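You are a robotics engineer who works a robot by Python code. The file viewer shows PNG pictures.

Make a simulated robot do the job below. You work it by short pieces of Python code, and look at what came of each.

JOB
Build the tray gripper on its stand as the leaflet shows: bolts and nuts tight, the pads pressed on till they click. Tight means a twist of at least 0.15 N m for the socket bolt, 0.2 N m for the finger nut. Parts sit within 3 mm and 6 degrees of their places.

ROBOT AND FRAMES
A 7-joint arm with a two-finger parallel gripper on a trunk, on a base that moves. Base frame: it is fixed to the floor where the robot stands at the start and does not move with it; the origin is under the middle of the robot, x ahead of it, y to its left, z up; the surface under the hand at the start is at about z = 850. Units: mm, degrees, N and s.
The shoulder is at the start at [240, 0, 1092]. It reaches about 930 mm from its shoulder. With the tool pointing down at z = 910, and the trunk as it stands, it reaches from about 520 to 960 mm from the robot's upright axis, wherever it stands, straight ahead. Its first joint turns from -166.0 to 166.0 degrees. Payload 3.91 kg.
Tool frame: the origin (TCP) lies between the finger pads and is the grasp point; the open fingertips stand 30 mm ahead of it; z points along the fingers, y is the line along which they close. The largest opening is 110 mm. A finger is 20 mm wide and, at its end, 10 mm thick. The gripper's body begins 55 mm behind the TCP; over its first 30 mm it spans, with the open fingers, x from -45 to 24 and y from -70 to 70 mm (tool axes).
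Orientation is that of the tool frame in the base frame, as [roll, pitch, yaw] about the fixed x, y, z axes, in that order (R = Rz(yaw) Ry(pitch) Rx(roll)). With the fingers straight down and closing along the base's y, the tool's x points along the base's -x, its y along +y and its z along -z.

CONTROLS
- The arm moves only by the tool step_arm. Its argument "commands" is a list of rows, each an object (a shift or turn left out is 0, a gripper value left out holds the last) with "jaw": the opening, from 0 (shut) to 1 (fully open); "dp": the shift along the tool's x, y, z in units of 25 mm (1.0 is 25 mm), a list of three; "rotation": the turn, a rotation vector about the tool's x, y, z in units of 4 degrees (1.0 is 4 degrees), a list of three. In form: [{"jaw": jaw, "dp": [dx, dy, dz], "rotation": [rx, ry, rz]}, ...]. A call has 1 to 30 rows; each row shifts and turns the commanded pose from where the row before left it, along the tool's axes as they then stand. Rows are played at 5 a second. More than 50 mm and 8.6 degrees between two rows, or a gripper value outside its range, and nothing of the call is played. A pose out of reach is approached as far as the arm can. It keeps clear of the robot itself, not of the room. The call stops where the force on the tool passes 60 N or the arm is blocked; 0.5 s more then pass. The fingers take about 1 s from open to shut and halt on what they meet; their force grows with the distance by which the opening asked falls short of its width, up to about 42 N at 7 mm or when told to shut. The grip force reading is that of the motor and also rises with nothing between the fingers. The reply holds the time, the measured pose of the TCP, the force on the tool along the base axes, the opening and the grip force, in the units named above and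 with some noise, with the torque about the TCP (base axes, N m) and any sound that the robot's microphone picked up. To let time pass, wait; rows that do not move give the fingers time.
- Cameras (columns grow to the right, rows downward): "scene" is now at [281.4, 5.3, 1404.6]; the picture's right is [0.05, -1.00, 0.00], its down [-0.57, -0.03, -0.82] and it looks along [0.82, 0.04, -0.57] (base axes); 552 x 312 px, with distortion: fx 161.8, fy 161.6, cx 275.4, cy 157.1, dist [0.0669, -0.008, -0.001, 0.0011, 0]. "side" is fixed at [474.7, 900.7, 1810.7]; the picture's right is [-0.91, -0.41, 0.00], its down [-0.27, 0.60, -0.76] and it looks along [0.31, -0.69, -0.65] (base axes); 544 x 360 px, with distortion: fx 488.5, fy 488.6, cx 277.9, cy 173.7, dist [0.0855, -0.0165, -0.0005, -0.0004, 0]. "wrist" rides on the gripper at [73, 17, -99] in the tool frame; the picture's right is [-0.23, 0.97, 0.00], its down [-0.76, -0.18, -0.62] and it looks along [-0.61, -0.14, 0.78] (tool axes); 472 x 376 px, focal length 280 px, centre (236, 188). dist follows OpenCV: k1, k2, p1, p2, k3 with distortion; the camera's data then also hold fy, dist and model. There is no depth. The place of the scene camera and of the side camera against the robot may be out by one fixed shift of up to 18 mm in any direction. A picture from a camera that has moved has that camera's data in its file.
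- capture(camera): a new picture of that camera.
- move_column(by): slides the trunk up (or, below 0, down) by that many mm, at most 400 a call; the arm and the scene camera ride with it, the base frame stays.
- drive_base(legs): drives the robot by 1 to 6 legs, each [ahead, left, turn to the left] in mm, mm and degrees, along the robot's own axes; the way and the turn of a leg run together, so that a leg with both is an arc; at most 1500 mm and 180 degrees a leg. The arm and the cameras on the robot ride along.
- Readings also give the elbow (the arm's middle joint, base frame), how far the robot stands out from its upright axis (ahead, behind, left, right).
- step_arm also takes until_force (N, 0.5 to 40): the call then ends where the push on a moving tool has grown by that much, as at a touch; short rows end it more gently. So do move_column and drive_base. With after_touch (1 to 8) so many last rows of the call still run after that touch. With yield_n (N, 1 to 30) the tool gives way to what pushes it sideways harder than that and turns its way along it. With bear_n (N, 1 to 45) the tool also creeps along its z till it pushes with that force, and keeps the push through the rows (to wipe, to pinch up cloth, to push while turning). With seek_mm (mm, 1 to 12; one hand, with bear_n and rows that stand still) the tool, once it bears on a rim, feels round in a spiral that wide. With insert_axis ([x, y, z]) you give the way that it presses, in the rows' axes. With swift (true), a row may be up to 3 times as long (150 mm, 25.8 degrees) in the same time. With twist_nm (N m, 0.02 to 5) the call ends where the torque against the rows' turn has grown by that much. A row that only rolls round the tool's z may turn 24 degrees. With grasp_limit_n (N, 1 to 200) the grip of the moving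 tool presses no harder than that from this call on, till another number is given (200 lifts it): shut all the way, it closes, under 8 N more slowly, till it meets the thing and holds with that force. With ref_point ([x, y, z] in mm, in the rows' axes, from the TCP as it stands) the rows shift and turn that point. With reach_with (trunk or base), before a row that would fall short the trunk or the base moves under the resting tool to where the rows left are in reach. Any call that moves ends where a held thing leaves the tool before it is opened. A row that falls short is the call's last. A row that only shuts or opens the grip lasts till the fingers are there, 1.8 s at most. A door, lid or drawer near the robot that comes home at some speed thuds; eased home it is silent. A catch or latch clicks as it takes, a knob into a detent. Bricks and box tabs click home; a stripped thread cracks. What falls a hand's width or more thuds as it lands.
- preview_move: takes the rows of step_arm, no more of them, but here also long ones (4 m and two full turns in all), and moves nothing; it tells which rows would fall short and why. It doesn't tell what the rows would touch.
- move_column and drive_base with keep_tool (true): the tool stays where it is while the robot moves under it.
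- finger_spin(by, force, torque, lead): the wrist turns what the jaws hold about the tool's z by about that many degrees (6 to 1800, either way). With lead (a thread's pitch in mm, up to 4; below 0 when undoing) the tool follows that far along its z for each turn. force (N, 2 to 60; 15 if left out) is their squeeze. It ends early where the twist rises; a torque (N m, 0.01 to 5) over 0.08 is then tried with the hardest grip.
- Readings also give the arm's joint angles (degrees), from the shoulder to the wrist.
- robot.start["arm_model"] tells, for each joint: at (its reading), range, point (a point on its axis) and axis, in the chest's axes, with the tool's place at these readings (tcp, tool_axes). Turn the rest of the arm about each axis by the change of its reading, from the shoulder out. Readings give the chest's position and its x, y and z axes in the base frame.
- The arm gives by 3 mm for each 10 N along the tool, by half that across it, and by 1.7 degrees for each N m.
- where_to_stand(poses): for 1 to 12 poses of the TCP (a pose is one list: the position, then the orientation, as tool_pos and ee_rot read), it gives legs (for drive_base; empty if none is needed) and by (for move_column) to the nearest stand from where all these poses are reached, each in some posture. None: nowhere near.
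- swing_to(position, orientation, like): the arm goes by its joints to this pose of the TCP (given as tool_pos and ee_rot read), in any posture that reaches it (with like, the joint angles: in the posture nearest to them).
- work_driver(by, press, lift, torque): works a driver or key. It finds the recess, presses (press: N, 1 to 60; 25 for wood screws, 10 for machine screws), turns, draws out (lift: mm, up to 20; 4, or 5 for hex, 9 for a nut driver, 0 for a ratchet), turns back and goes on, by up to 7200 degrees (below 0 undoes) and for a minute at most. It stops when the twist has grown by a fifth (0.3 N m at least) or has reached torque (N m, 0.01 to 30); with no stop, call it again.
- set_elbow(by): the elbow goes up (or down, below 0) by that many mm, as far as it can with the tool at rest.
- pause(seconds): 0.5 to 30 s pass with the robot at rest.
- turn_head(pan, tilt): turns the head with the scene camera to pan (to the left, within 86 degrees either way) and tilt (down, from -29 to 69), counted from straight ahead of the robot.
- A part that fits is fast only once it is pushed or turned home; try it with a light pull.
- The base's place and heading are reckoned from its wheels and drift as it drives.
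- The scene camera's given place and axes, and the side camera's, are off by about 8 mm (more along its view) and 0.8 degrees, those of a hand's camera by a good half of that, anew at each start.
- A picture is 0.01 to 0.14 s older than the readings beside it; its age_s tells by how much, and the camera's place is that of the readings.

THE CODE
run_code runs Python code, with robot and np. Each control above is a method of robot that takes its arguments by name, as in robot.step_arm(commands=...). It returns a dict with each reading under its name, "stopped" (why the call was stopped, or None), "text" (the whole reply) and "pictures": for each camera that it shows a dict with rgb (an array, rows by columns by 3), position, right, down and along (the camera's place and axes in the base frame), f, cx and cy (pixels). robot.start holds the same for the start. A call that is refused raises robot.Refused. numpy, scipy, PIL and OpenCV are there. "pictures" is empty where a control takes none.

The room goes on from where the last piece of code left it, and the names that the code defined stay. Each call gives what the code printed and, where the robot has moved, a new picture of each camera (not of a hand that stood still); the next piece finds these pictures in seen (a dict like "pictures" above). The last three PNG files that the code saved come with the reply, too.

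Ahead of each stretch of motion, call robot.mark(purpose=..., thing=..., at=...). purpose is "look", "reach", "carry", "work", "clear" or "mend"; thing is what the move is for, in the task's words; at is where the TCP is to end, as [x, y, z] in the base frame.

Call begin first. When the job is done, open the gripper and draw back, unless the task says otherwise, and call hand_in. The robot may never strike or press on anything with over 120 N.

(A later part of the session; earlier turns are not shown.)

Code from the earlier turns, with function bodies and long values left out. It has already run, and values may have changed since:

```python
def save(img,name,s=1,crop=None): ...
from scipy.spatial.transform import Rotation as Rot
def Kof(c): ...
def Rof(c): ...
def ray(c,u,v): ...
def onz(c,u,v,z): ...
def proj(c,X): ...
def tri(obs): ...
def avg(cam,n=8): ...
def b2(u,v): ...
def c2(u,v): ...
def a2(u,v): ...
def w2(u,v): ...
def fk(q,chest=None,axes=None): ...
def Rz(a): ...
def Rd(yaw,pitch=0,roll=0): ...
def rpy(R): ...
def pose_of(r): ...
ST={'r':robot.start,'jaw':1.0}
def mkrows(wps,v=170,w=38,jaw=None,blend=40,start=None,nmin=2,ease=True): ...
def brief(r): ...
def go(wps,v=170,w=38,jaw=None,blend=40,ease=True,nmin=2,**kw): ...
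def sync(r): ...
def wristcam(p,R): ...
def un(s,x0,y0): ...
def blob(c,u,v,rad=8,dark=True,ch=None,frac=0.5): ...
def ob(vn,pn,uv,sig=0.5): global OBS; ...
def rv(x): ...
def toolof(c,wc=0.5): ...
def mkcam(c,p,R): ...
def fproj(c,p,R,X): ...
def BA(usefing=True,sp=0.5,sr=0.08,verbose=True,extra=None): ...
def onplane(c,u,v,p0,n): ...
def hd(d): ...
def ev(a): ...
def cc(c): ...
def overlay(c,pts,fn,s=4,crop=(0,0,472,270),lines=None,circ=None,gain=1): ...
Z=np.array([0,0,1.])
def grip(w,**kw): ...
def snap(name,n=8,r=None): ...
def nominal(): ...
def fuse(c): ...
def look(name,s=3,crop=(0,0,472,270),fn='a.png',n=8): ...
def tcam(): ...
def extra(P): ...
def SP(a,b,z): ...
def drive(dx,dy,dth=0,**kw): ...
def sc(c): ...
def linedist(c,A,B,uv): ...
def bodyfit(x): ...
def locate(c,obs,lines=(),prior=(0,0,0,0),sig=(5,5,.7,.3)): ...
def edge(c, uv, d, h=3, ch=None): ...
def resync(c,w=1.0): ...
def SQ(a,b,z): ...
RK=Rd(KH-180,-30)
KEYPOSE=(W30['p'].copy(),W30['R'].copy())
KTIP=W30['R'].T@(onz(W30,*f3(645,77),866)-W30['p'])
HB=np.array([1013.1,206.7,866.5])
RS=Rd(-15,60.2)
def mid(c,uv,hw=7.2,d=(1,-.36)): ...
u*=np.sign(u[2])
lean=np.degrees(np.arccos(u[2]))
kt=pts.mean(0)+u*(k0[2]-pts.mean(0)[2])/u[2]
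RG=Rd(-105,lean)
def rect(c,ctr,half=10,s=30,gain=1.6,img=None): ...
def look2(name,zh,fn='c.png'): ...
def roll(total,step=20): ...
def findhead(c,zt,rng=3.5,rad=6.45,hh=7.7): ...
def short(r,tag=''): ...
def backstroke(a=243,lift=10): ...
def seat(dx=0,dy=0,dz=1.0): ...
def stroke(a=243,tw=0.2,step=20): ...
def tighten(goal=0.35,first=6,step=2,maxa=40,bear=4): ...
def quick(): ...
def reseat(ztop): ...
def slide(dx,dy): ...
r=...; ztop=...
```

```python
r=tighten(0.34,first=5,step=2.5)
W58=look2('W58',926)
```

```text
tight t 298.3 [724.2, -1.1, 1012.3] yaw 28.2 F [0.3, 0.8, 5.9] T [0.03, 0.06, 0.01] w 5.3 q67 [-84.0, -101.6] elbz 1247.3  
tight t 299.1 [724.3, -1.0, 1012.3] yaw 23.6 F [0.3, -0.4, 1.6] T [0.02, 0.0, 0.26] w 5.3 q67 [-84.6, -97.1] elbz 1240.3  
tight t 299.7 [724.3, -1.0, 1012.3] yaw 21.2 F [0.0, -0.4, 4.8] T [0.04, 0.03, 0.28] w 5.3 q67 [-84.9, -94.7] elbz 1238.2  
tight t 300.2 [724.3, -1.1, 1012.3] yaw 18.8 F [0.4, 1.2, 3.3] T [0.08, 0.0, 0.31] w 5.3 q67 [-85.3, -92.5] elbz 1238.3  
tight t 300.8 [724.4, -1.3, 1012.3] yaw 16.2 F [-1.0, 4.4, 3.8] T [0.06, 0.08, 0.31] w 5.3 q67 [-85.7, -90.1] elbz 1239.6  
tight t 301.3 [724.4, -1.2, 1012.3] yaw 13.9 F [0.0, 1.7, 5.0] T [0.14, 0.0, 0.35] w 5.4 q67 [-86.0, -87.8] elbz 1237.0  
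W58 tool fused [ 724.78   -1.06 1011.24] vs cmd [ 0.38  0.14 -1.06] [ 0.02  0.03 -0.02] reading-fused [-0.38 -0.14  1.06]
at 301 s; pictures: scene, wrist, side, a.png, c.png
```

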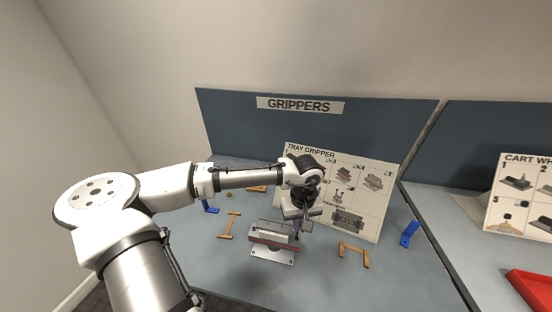

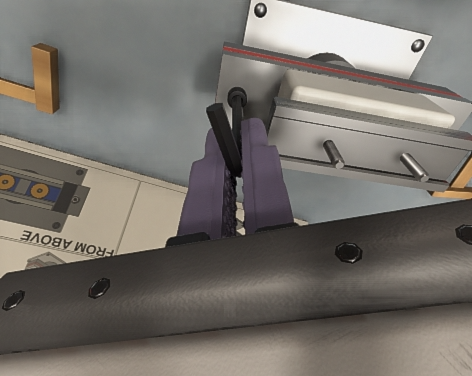

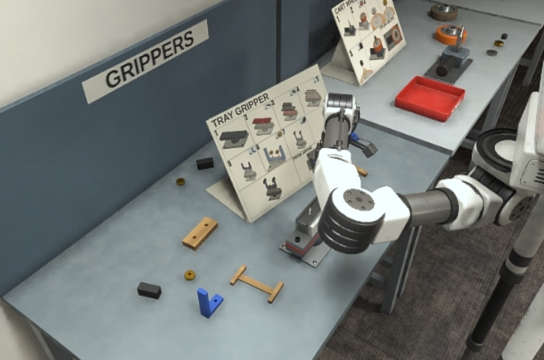

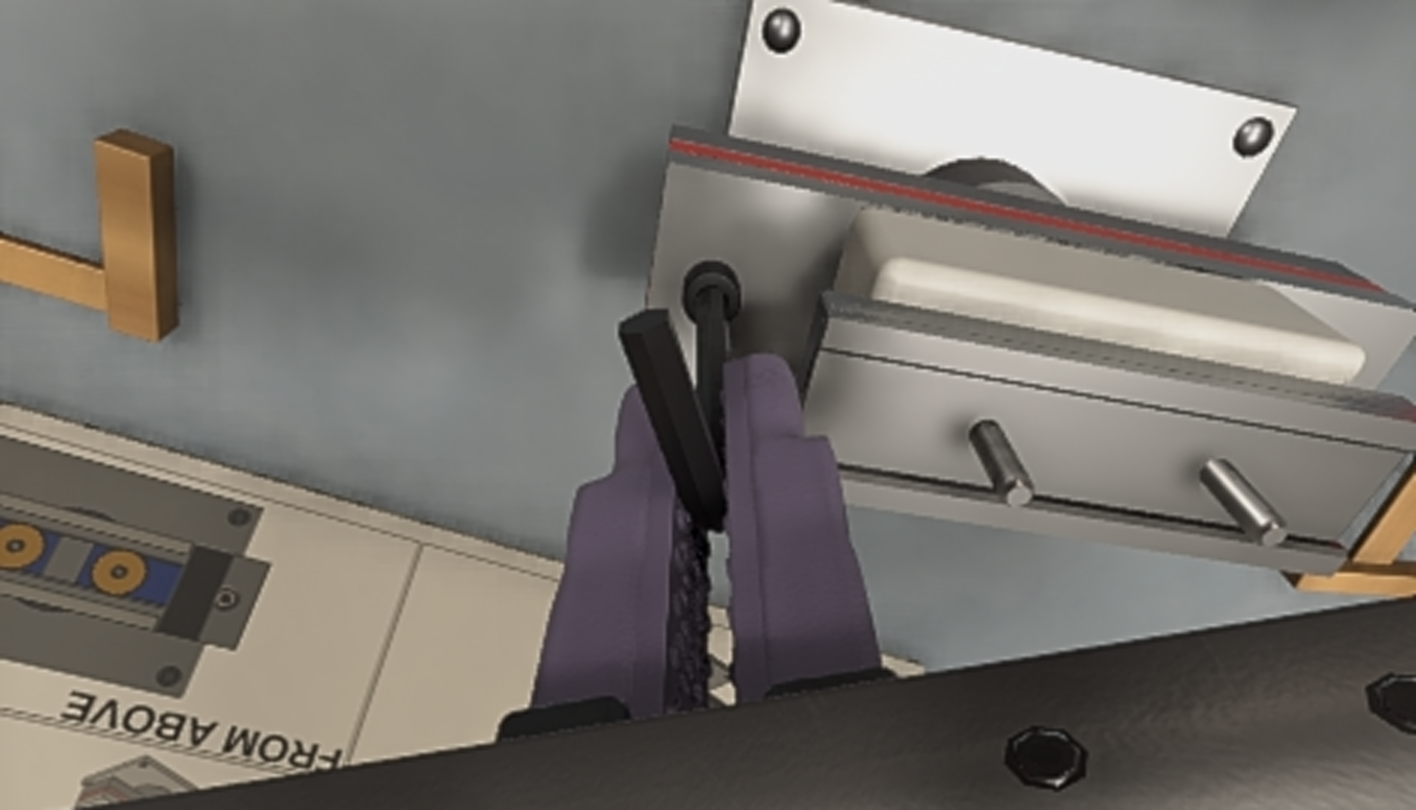

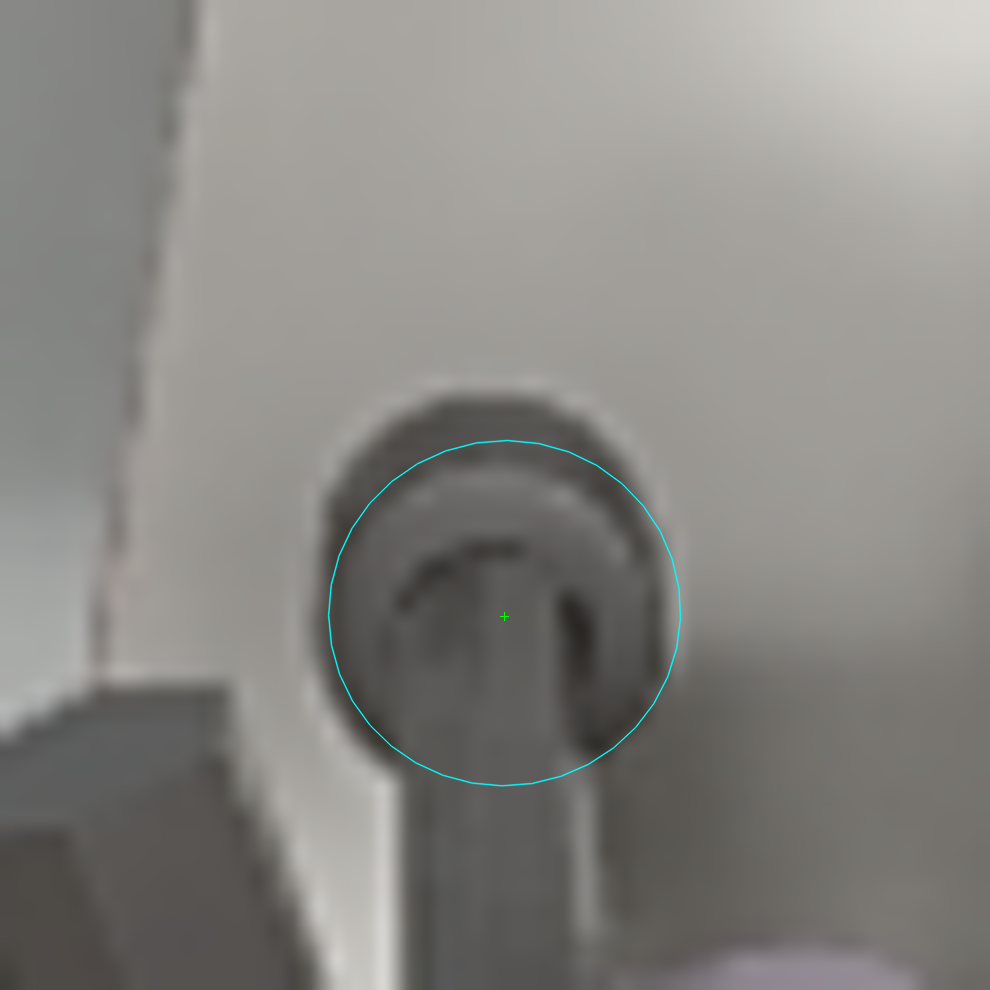

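```python
r=short(robot.step_arm(commands=[{'rotation':[0,0,-3/4]}]*2+[{'dp':[0,0,-2/25]},{'dp':[0,0,-6/25]},{'dp':[0,0,-8/25]}]))
robot.mark(purpose='carry',thing='hex key',at=[1013,207,943])
W59=look('W59',fn='b.png');resync(W59)
r=go([(SQ(-76,-50,1035),Rd(5)),([900,150,1025],Rd(-60)),(HB+125*Z,Rd(-105)),(HB+97*Z,None,50)],v=170,w=41,blend=16)
W60=look('W60');overlay(W60,[W60['p']+W60['R']@np.array([0,0,W60['p'][2]-866.5])],'c.png',18,(210,65,265,120),gain=1.5)
```

```text
t 302.9 [724.7, -1.7, 1025.8] yaw 19.2 F [0.5, -0.2, 0.1] T [-0.04, -0.01, 0.0] w 5.3 q67 [-86.8, -92.8] elbz 1243.5  
W59 tool fused [ 724.28   -1.34 1024.85] vs cmd [-0.42  0.36 -0.95] [ 0.04  0.05 -0.03] reading-fused [ 0.42 -0.36  0.95]
t 307.1 pos [1013.9, 206.2, 963.4] rot [-179.9, 0.1, 74.8] F [-0.9, -0.8, -0.4] T [0.0, 0.0, 0.0] w 5.2 g 42.4 
  q [-42.3, 90.9, 88.9, 59.1, -90.4, -91.5, 88.6] elb [659.6, 275.3, 1159.9] base [133.4, 57.1, 0.3] chest z 1152.4 stopped: None
  >> joints allow a turn about the tool's z of: [80.0, -260.0]
  err [ 0.8 -0.5 -0.1] [-0.07  0.12 -0.2 ]
W60 tool fused [1014.37  205.42  963.24] vs cmd [ 1.27 -1.28 -0.26] [-0.11  0.07 -0.23] reading-fused [-0.47  0.78  0.16]
at 307 s; pictures: scene, wrist, side, b.png, a.png, c.png
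```

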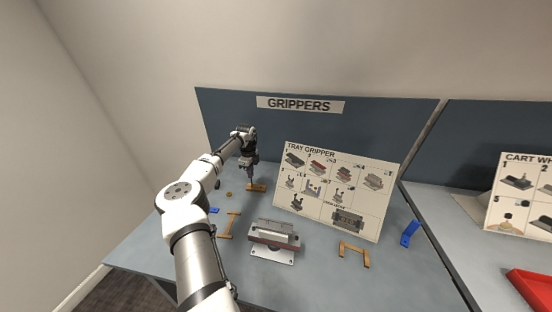

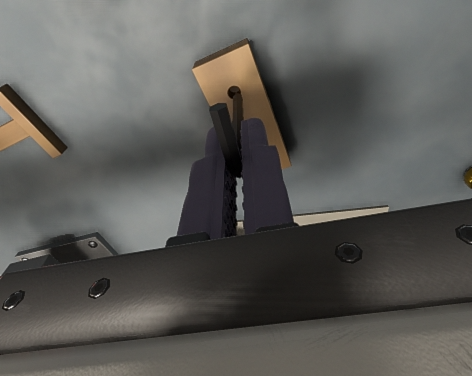

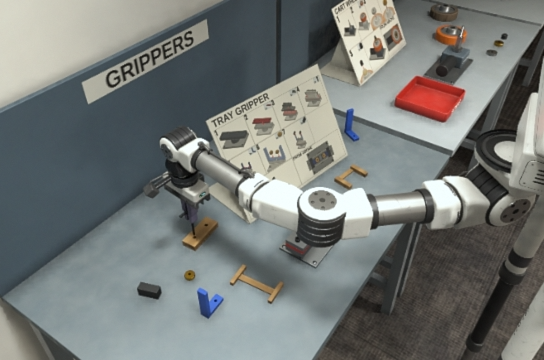

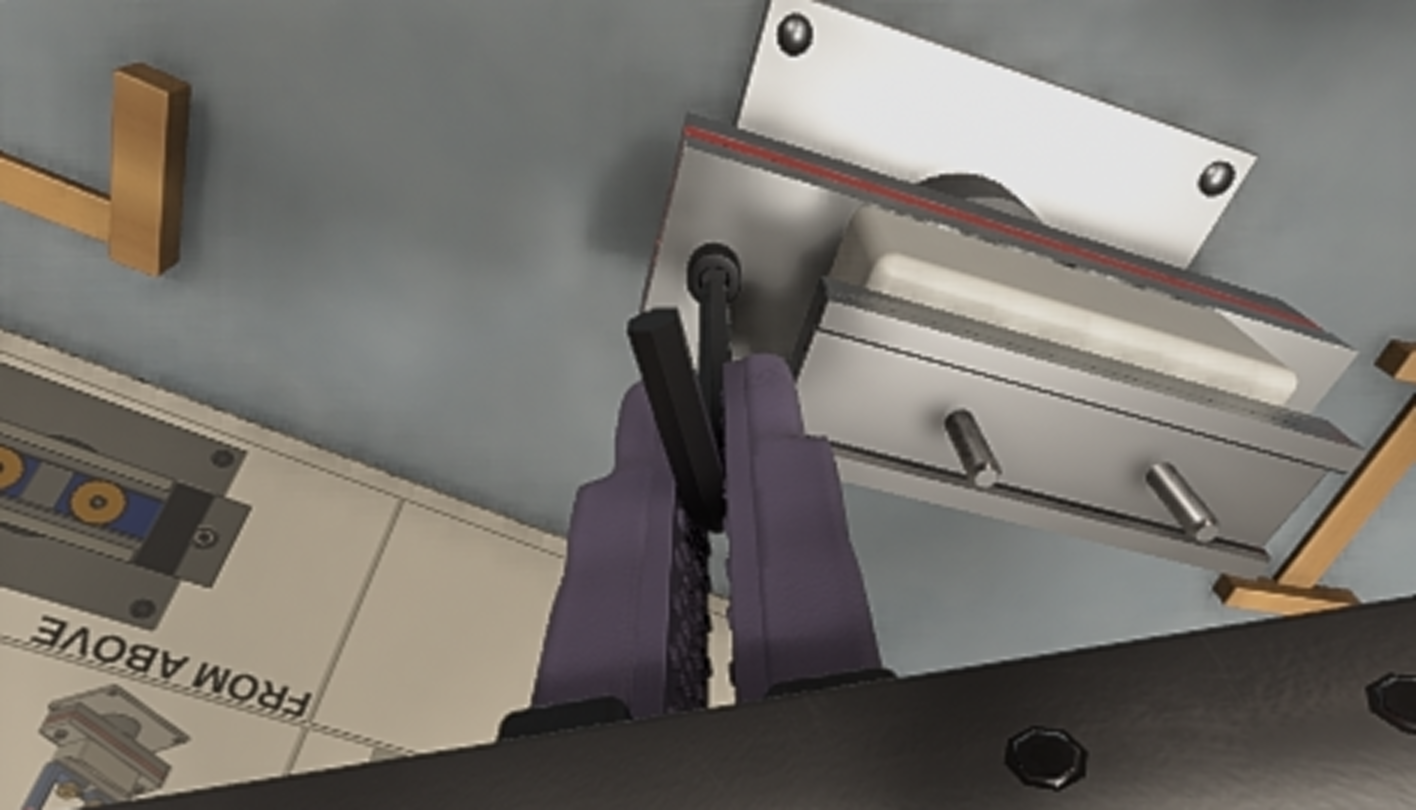

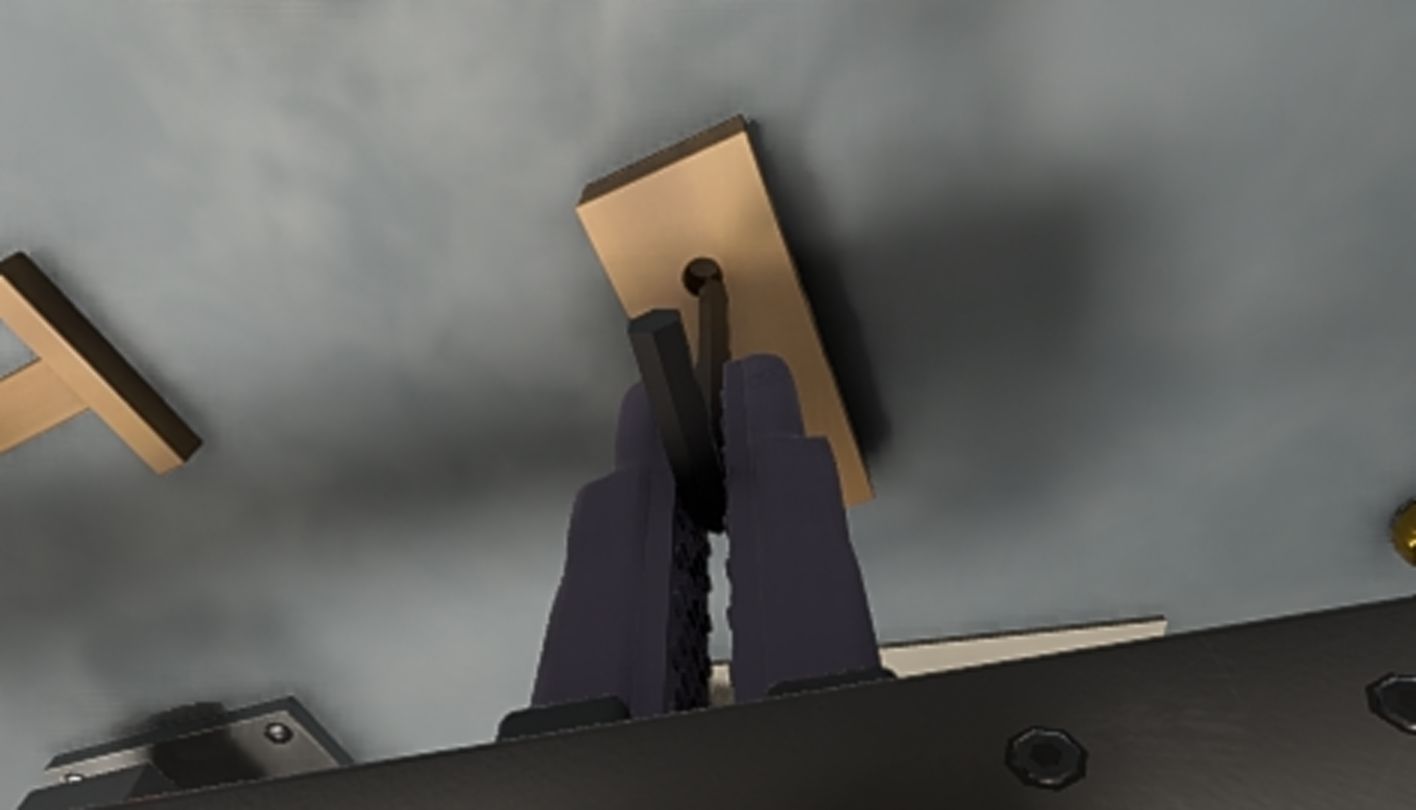

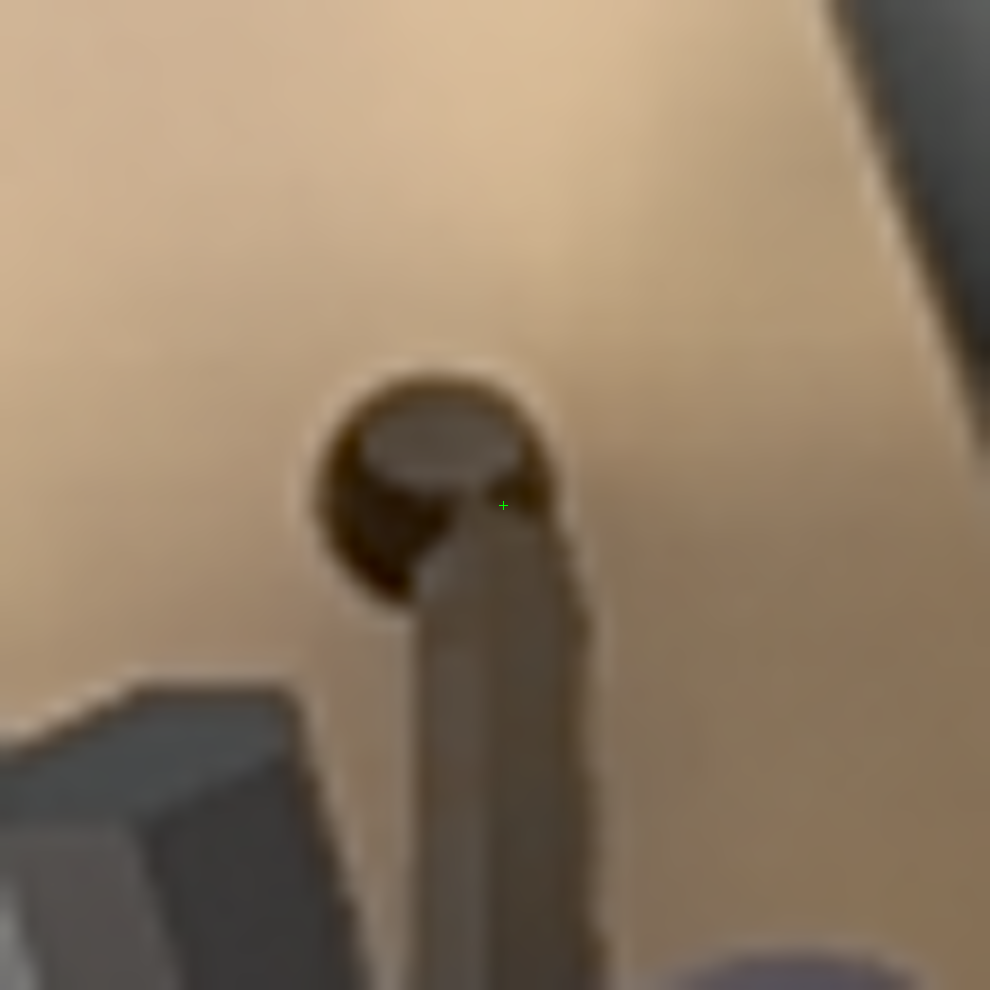

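```python
g18=un(18,210,65)
e=W60['R'].T@(onz(W60,*g18(436,490),866.5)-W60['p']);print(e,onz(W60,*g18(436,490),866.5))
p=ST['p']+ST['R']@np.r_[e[:2]*.85,0]
r=go([(p-[0,0,3],None),(p-[0,0,25],None)],v=16,blend=1.5,until_force=3)
W61=look('W61')
```

```text
[ 1.15 -2.38 96.74] [1012.25  206.98  866.5 ]
t 309.8 pos [1012.7, 206.9, 942.6] rot [-179.8, 0.1, 74.8] F [0.2, 0.7, -0.1] T [-0.01, -0.01, 0.04] w 5.2 g 42.6 
  q [-43.0, 88.9, 89.2, 60.2, -88.9, -90.2, 88.2] elb [658.8, 278.3, 1145.9] base [133.4, 57.1, 0.3] chest z 1152.3 stopped: stopped in row 11: the force on the tool changed by as much as was asked; the commanded pose now lies on the row's line, as far along as the tool got
  >> joints allow a turn about the tool's z of: [80.0, -260.0]
  >> stopped in row 11: the force on the tool changed by as much as was asked; the commanded pose now lies on the row's line, as far along as the tool got
  err [ 1.3  -1.27  4.1 ] [-0.04  0.22 -0.2 ]
W61 tool fused [1011.78  205.93  942.31] vs cmd [-0.92 -0.97 -0.29] [-0.08 -0.05 -0.03] reading-fused [0.92 0.97 0.29]
at 310 s; pictures: scene, wrist, side, a.png
```

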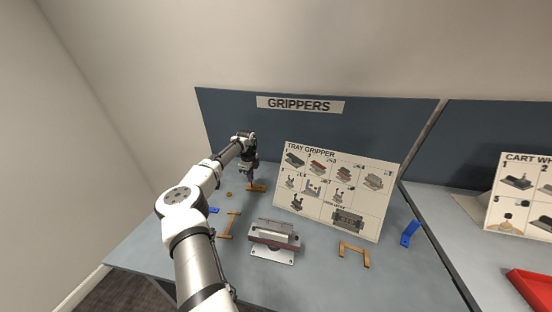

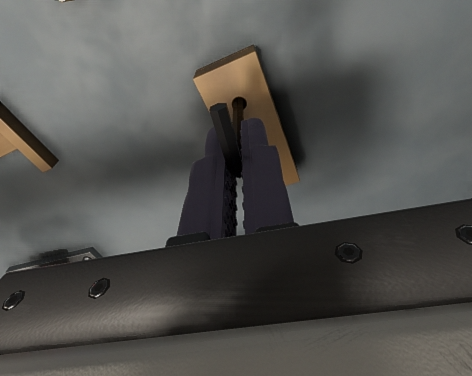

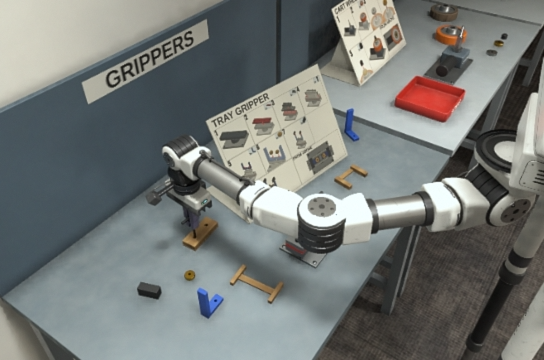

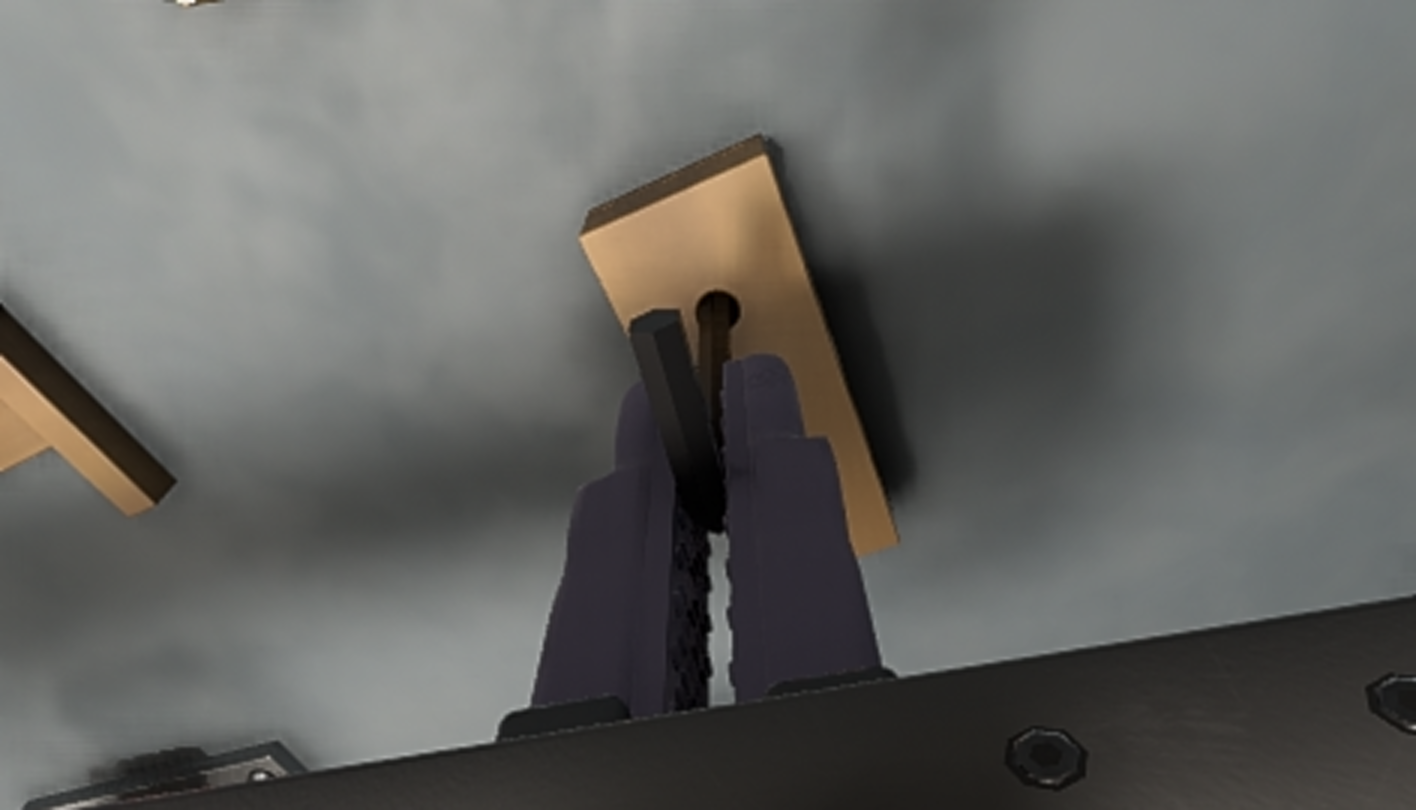

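```python
robot.mark(purpose='clear',thing='hex key',at=[1012,207,1000])
r=robot.step_arm(commands=[{'jaw':w/110} for w in (13,20,44)]);ST['r']=r
W62=look('W62',fn='b.png')
p=ST['p'].copy()
r=go([(p+55*Z,None)],v=90)
W63=look('W63')
overlay(W63,[kt-[1.5,0,0]+u*k for k in (13.5,40,70,92)]+[kt-[1.5,0,0]+92*u+31.5*RG[:,0]],'c.png',7,(170,20,320,170),gain=1.6)
```

```text
W62 tool fused [1012.43  206.81  941.45] vs cmd [-0.27 -0.09 -1.15] [-0.06 -0.11 -0.02] reading-fused [0.47 0.09 1.05]
t 313.1 pos [1015.1, 206.0, 995.2] rot [-179.9, 0.1, 74.8] F [-0.4, 0.2, 0.2] T [-0.02, 0.0, -0.01] w 44.5 g 0.0 
  q [-42.3, 92.4, 85.7, 59.0, -90.1, -95.0, 88.5] elb [658.7, 272.6, 1169.5] base [133.4, 57.1, 0.3] chest z 1152.4 stopped: None
  >> joints allow a turn about the tool's z of: [80.0, -260.0]
  err [ 2.4 -0.9 -2.4] [-0.03 -0.1   0.  ]
W63 tool fused [1014.3   205.6   995.72] vs cmd [ 1.6  -1.3  -1.88] [-0.18 -0.17  0.01] reading-fused [ 0.8   0.4  -0.52]
at 313 s; pictures: scene, wrist, side, b.png, a.png, c.png
```

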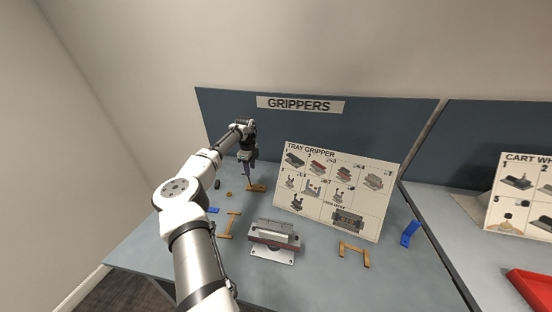

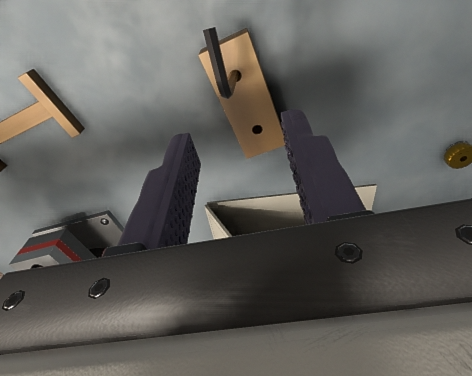

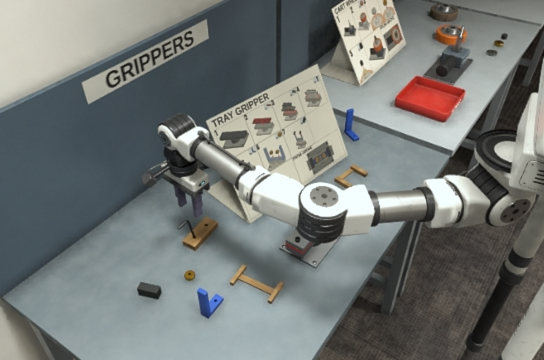

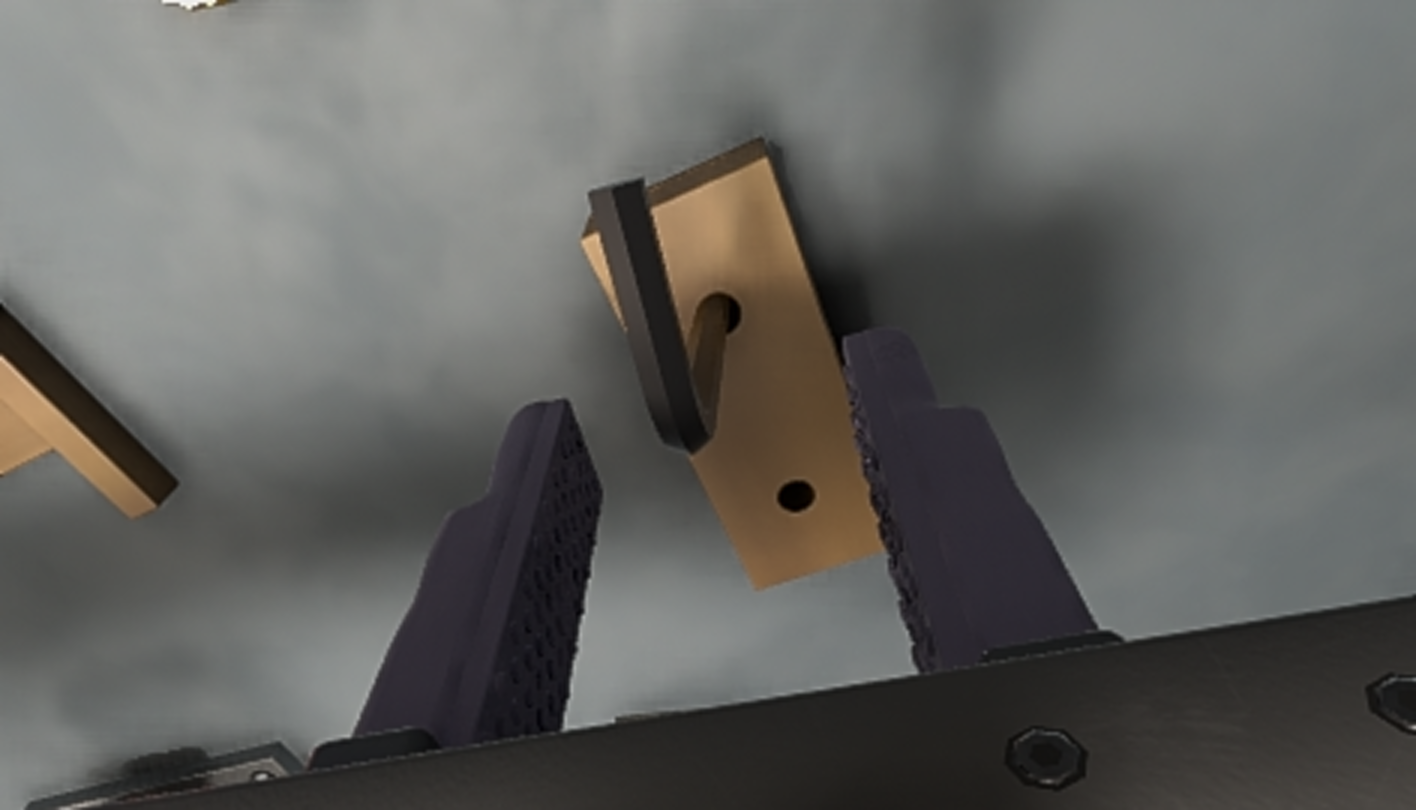

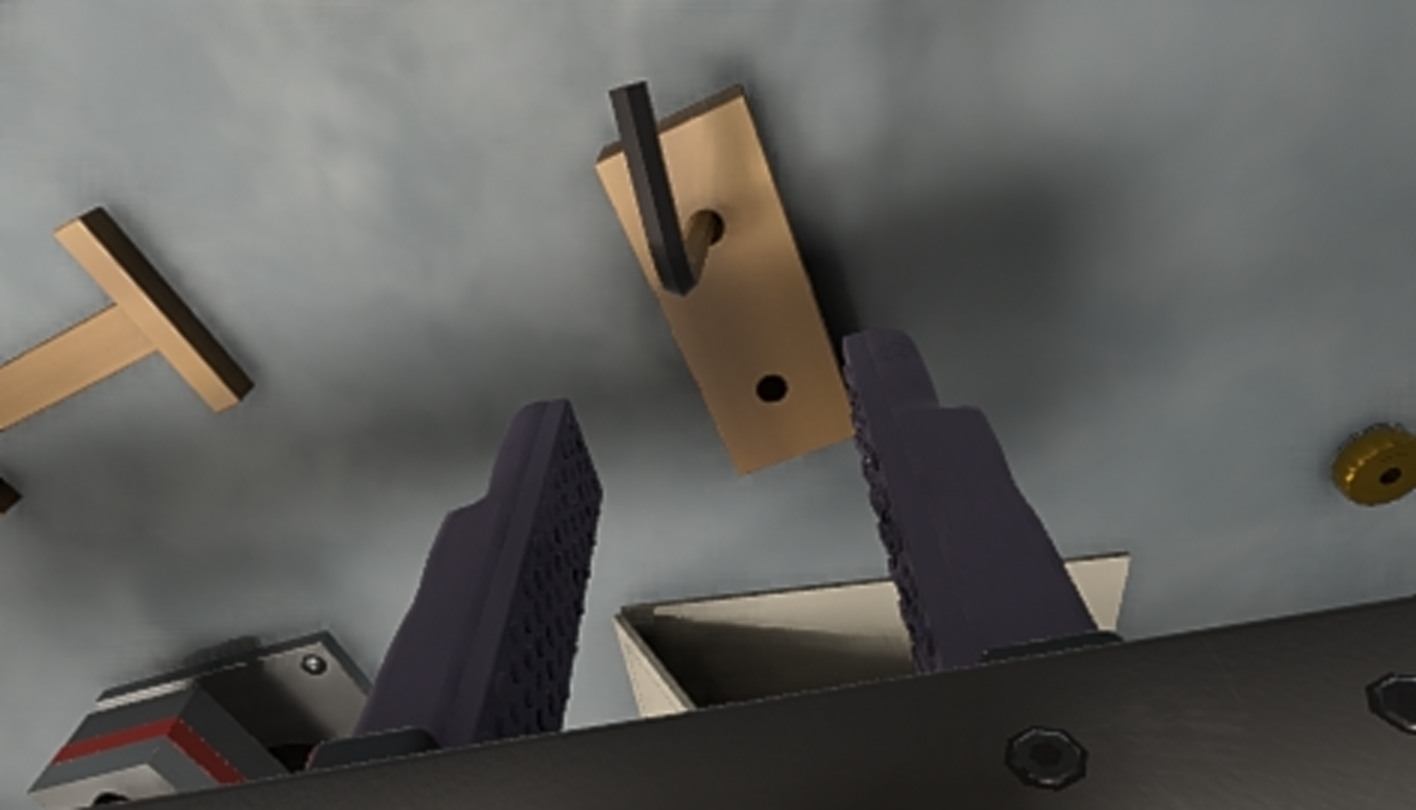

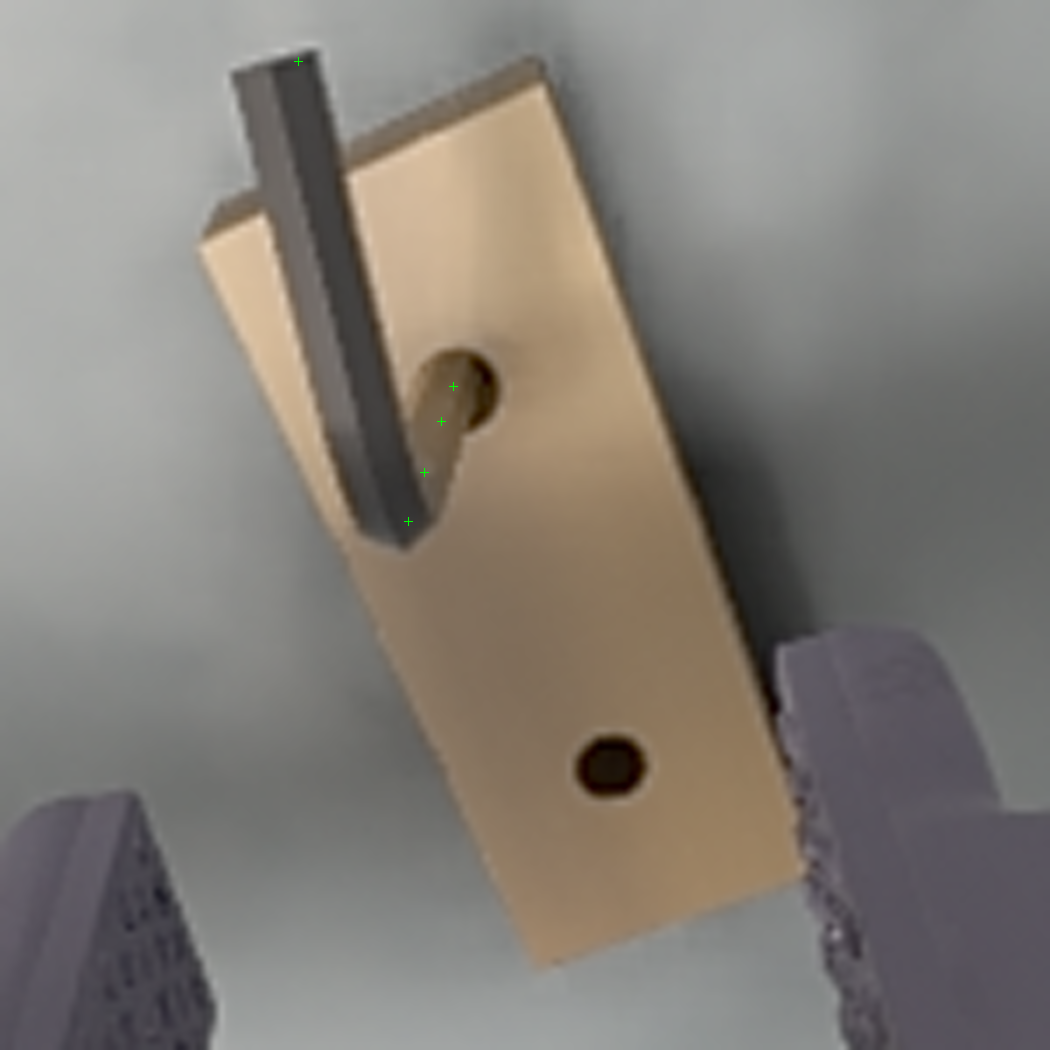

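```python
resync(W63,.8)
kt2=kt-[2,0,0];ax=np.cross(Z,u);RS2=Rot.from_rotvec(ax/np.linalg.norm(ax)*np.radians(lean)).as_matrix()@RS
pS2=kt2-RS2@KTIP;print(pS2)
robot.mark(purpose='reach',thing='hex key',at=[float(a) for a in pS2])
wps=[(pS2-45*ev(-15)+75*Z,Rd(-32,42)),(pS2-32*ev(-15)+8*Z,RS2),(pS2,None,60)]
print(robot.preview_move(commands=mkrows(wps,w=40)[0])['text'])
r=go(wps,v=130,w=40,blend=12,jaw=34)
W64=look('W64')
```

```text
[995.67 222.54 920.24]
every row is in reach
t 317.3 pos [995.9, 224.6, 920.7] rot [-160.3, 59.0, -178.1] F [-0.3, -0.7, 0.1] T [0.01, 0.01, 0.02] w 34.2 g 0.1 
  q [-76.6, 58.1, 81.2, 97.4, -66.4, -40.8, -2.8] elb [475.5, 351.8, 965.2] base [133.4, 57.1, 0.3] chest z 1151.9 stopped: None
  >> joints allow a turn about the tool's z of: [360.0, -190.0]
  err [0.23 2.06 0.46] [-0.   -0.31 -0.11]
W64 tool fused [996.26 224.02 920.94] vs cmd [0.59 1.48 0.7 ] [ 0.02 -0.31 -0.06] reading-fused [-0.36  0.58 -0.24]
at 317 s; pictures: scene, wrist, side, a.png
```

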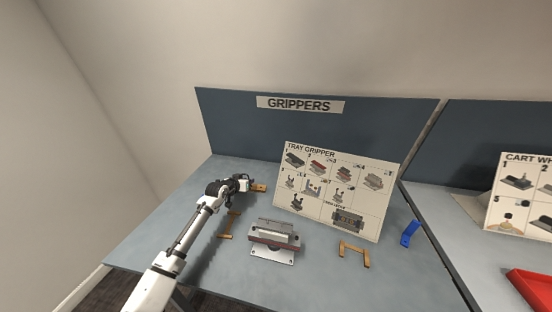

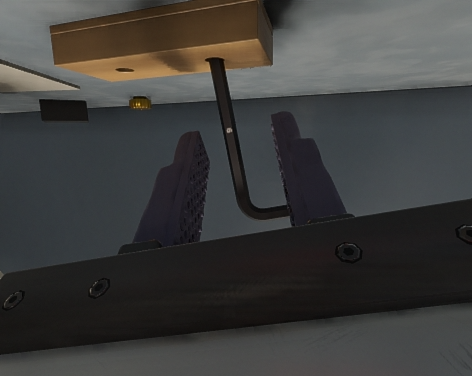

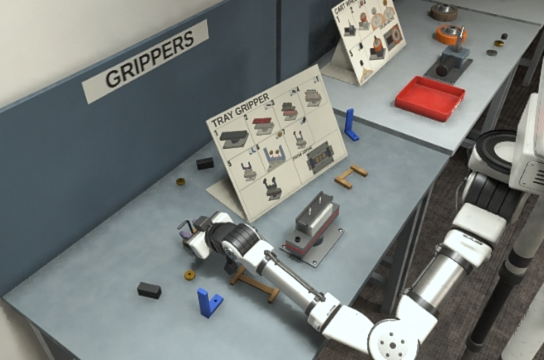

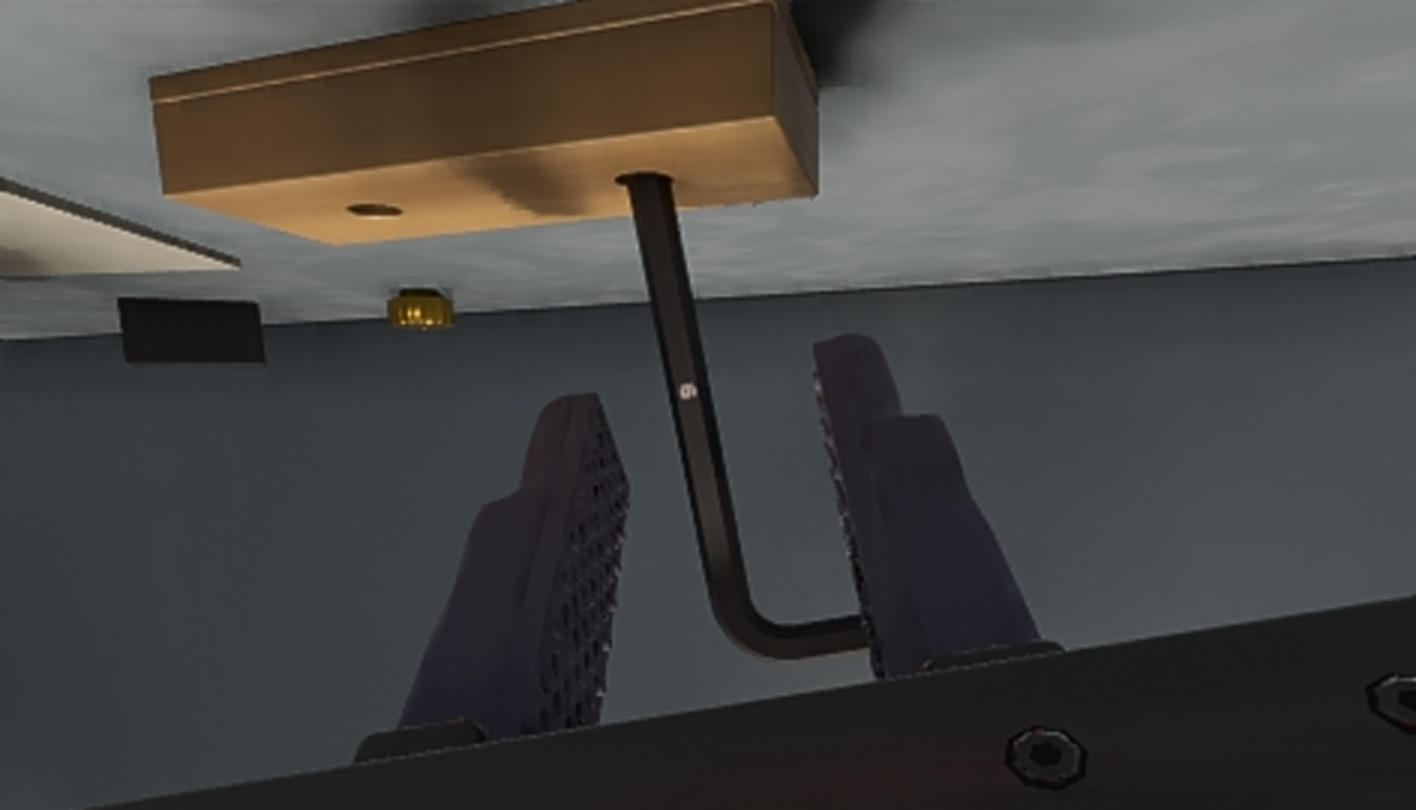

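```python
r=go([(ST['p']+ST['R']@np.array([0,-2.2,0]),None)],v=20,jaw=20)
grip(0)
robot.mark(purpose='carry',thing='hex key',at=[702.5,-212,886])
p=ST['p'].copy()
r=go([(p+24*u,None,45),(p+24*u+[-10,0,50],RS)],v=110,blend=8)
W65=look('W65',fn='b.png');resync(W65,.8)
if 4.5<r['width']<7:
    wps=[([850,170,1085],Rd(-35,35)),([715,-110,1080],Rd(-90,-8)),(KEYPOSE[0]+70*Z,RK),(KEYPOSE[0]+14*Z,None,70)]
    r=go(wps,v=190,w=40,blend=30)
    W66=look('W66')
```

```text
t 318.2 pos [991.9, 221.4, 922.0] rot [-160.5, 59.0, -178.2] F [-0.5, 0.4, -0.7] T [0.0, 0.0, 0.01] w 20.1 g 0.0 
  q [-76.8, 57.9, 81.3, 98.2, -65.8, -41.1, -3.5] elb [474.4, 353.0, 968.1] base [133.4, 57.1, 0.3] chest z 1151.9 stopped: None
  >> joints allow a turn about the tool's z of: [360.0, -190.0]
  err [-3.21  0.95  1.38] [ 0.1  -0.3  -0.04]
t 319.0 pos [992.0, 221.5, 922.0] rot [-160.5, 59.0, -178.2] F [0.1, 0.0, 0.4] T [-0.02, 0.01, -0.02] w 5.9 g 41.7 
  q [-76.8, 57.9, 81.3, 98.2, -65.8, -41.0, -3.5] elb [474.4, 353.0, 968.1] base [133.4, 57.1, 0.3] chest z 1151.9 stopped: None
  >> mean force: [-0.17, -0.02, 0.05]
  >> joints allow a turn about the tool's z of: [360.0, -190.0]
t 320.8 pos [985.9, 226.0, 994.2] rot [-179.7, 60.4, 165.2] F [0.4, -0.2, -0.5] T [0.0, 0.01, 0.0] w 5.9 g 42.3 
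  q [-77.2, 65.3, 78.7, 105.0, -60.0, -46.4, -9.2] elb [475.3, 372.1, 1009.4] base [133.4, 57.1, 0.3] chest z 1152.0 stopped: None
  >> joints allow a turn about the tool's z of: [350.0, -190.0]
  err [-0.3   1.5  -0.05] [-0.2  -0.16 -0.06]
W65 tool fused [985.52 226.37 995.31] vs cmd [-0.68  1.87  1.05] [-0.14 -0.14 -0.04] reading-fused [ 0.38 -0.37 -1.11]
t 326.1 pos [701.8, -211.9, 898.2] rot [-179.9, -30.1, 71.1] F [-0.3, -0.4, 0.0] T [0.03, 0.02, 0.0] w 5.9 g 42.1 
  q [1.1, 102.1, 110.9, 108.2, -94.0, -96.7, 2.9] elb [724.3, 20.9, 1215.9] base [133.4, 57.1, 0.3] chest z 1153.5 stopped: None
  >> joints allow a turn about the tool's z of: [160.0, -180.0]
  err [-0.72 -0.06 -1.98] [0.12 0.05 0.25]
W66 tool fused [ 702.36 -213.04  898.2 ] vs cmd [-0.16 -1.2  -1.98] [ 0.12 -0.03  0.19] reading-fused [-0.56  1.14 -0.  ]
at 326 s; pictures: scene, wrist, side, b.png, a.png
```

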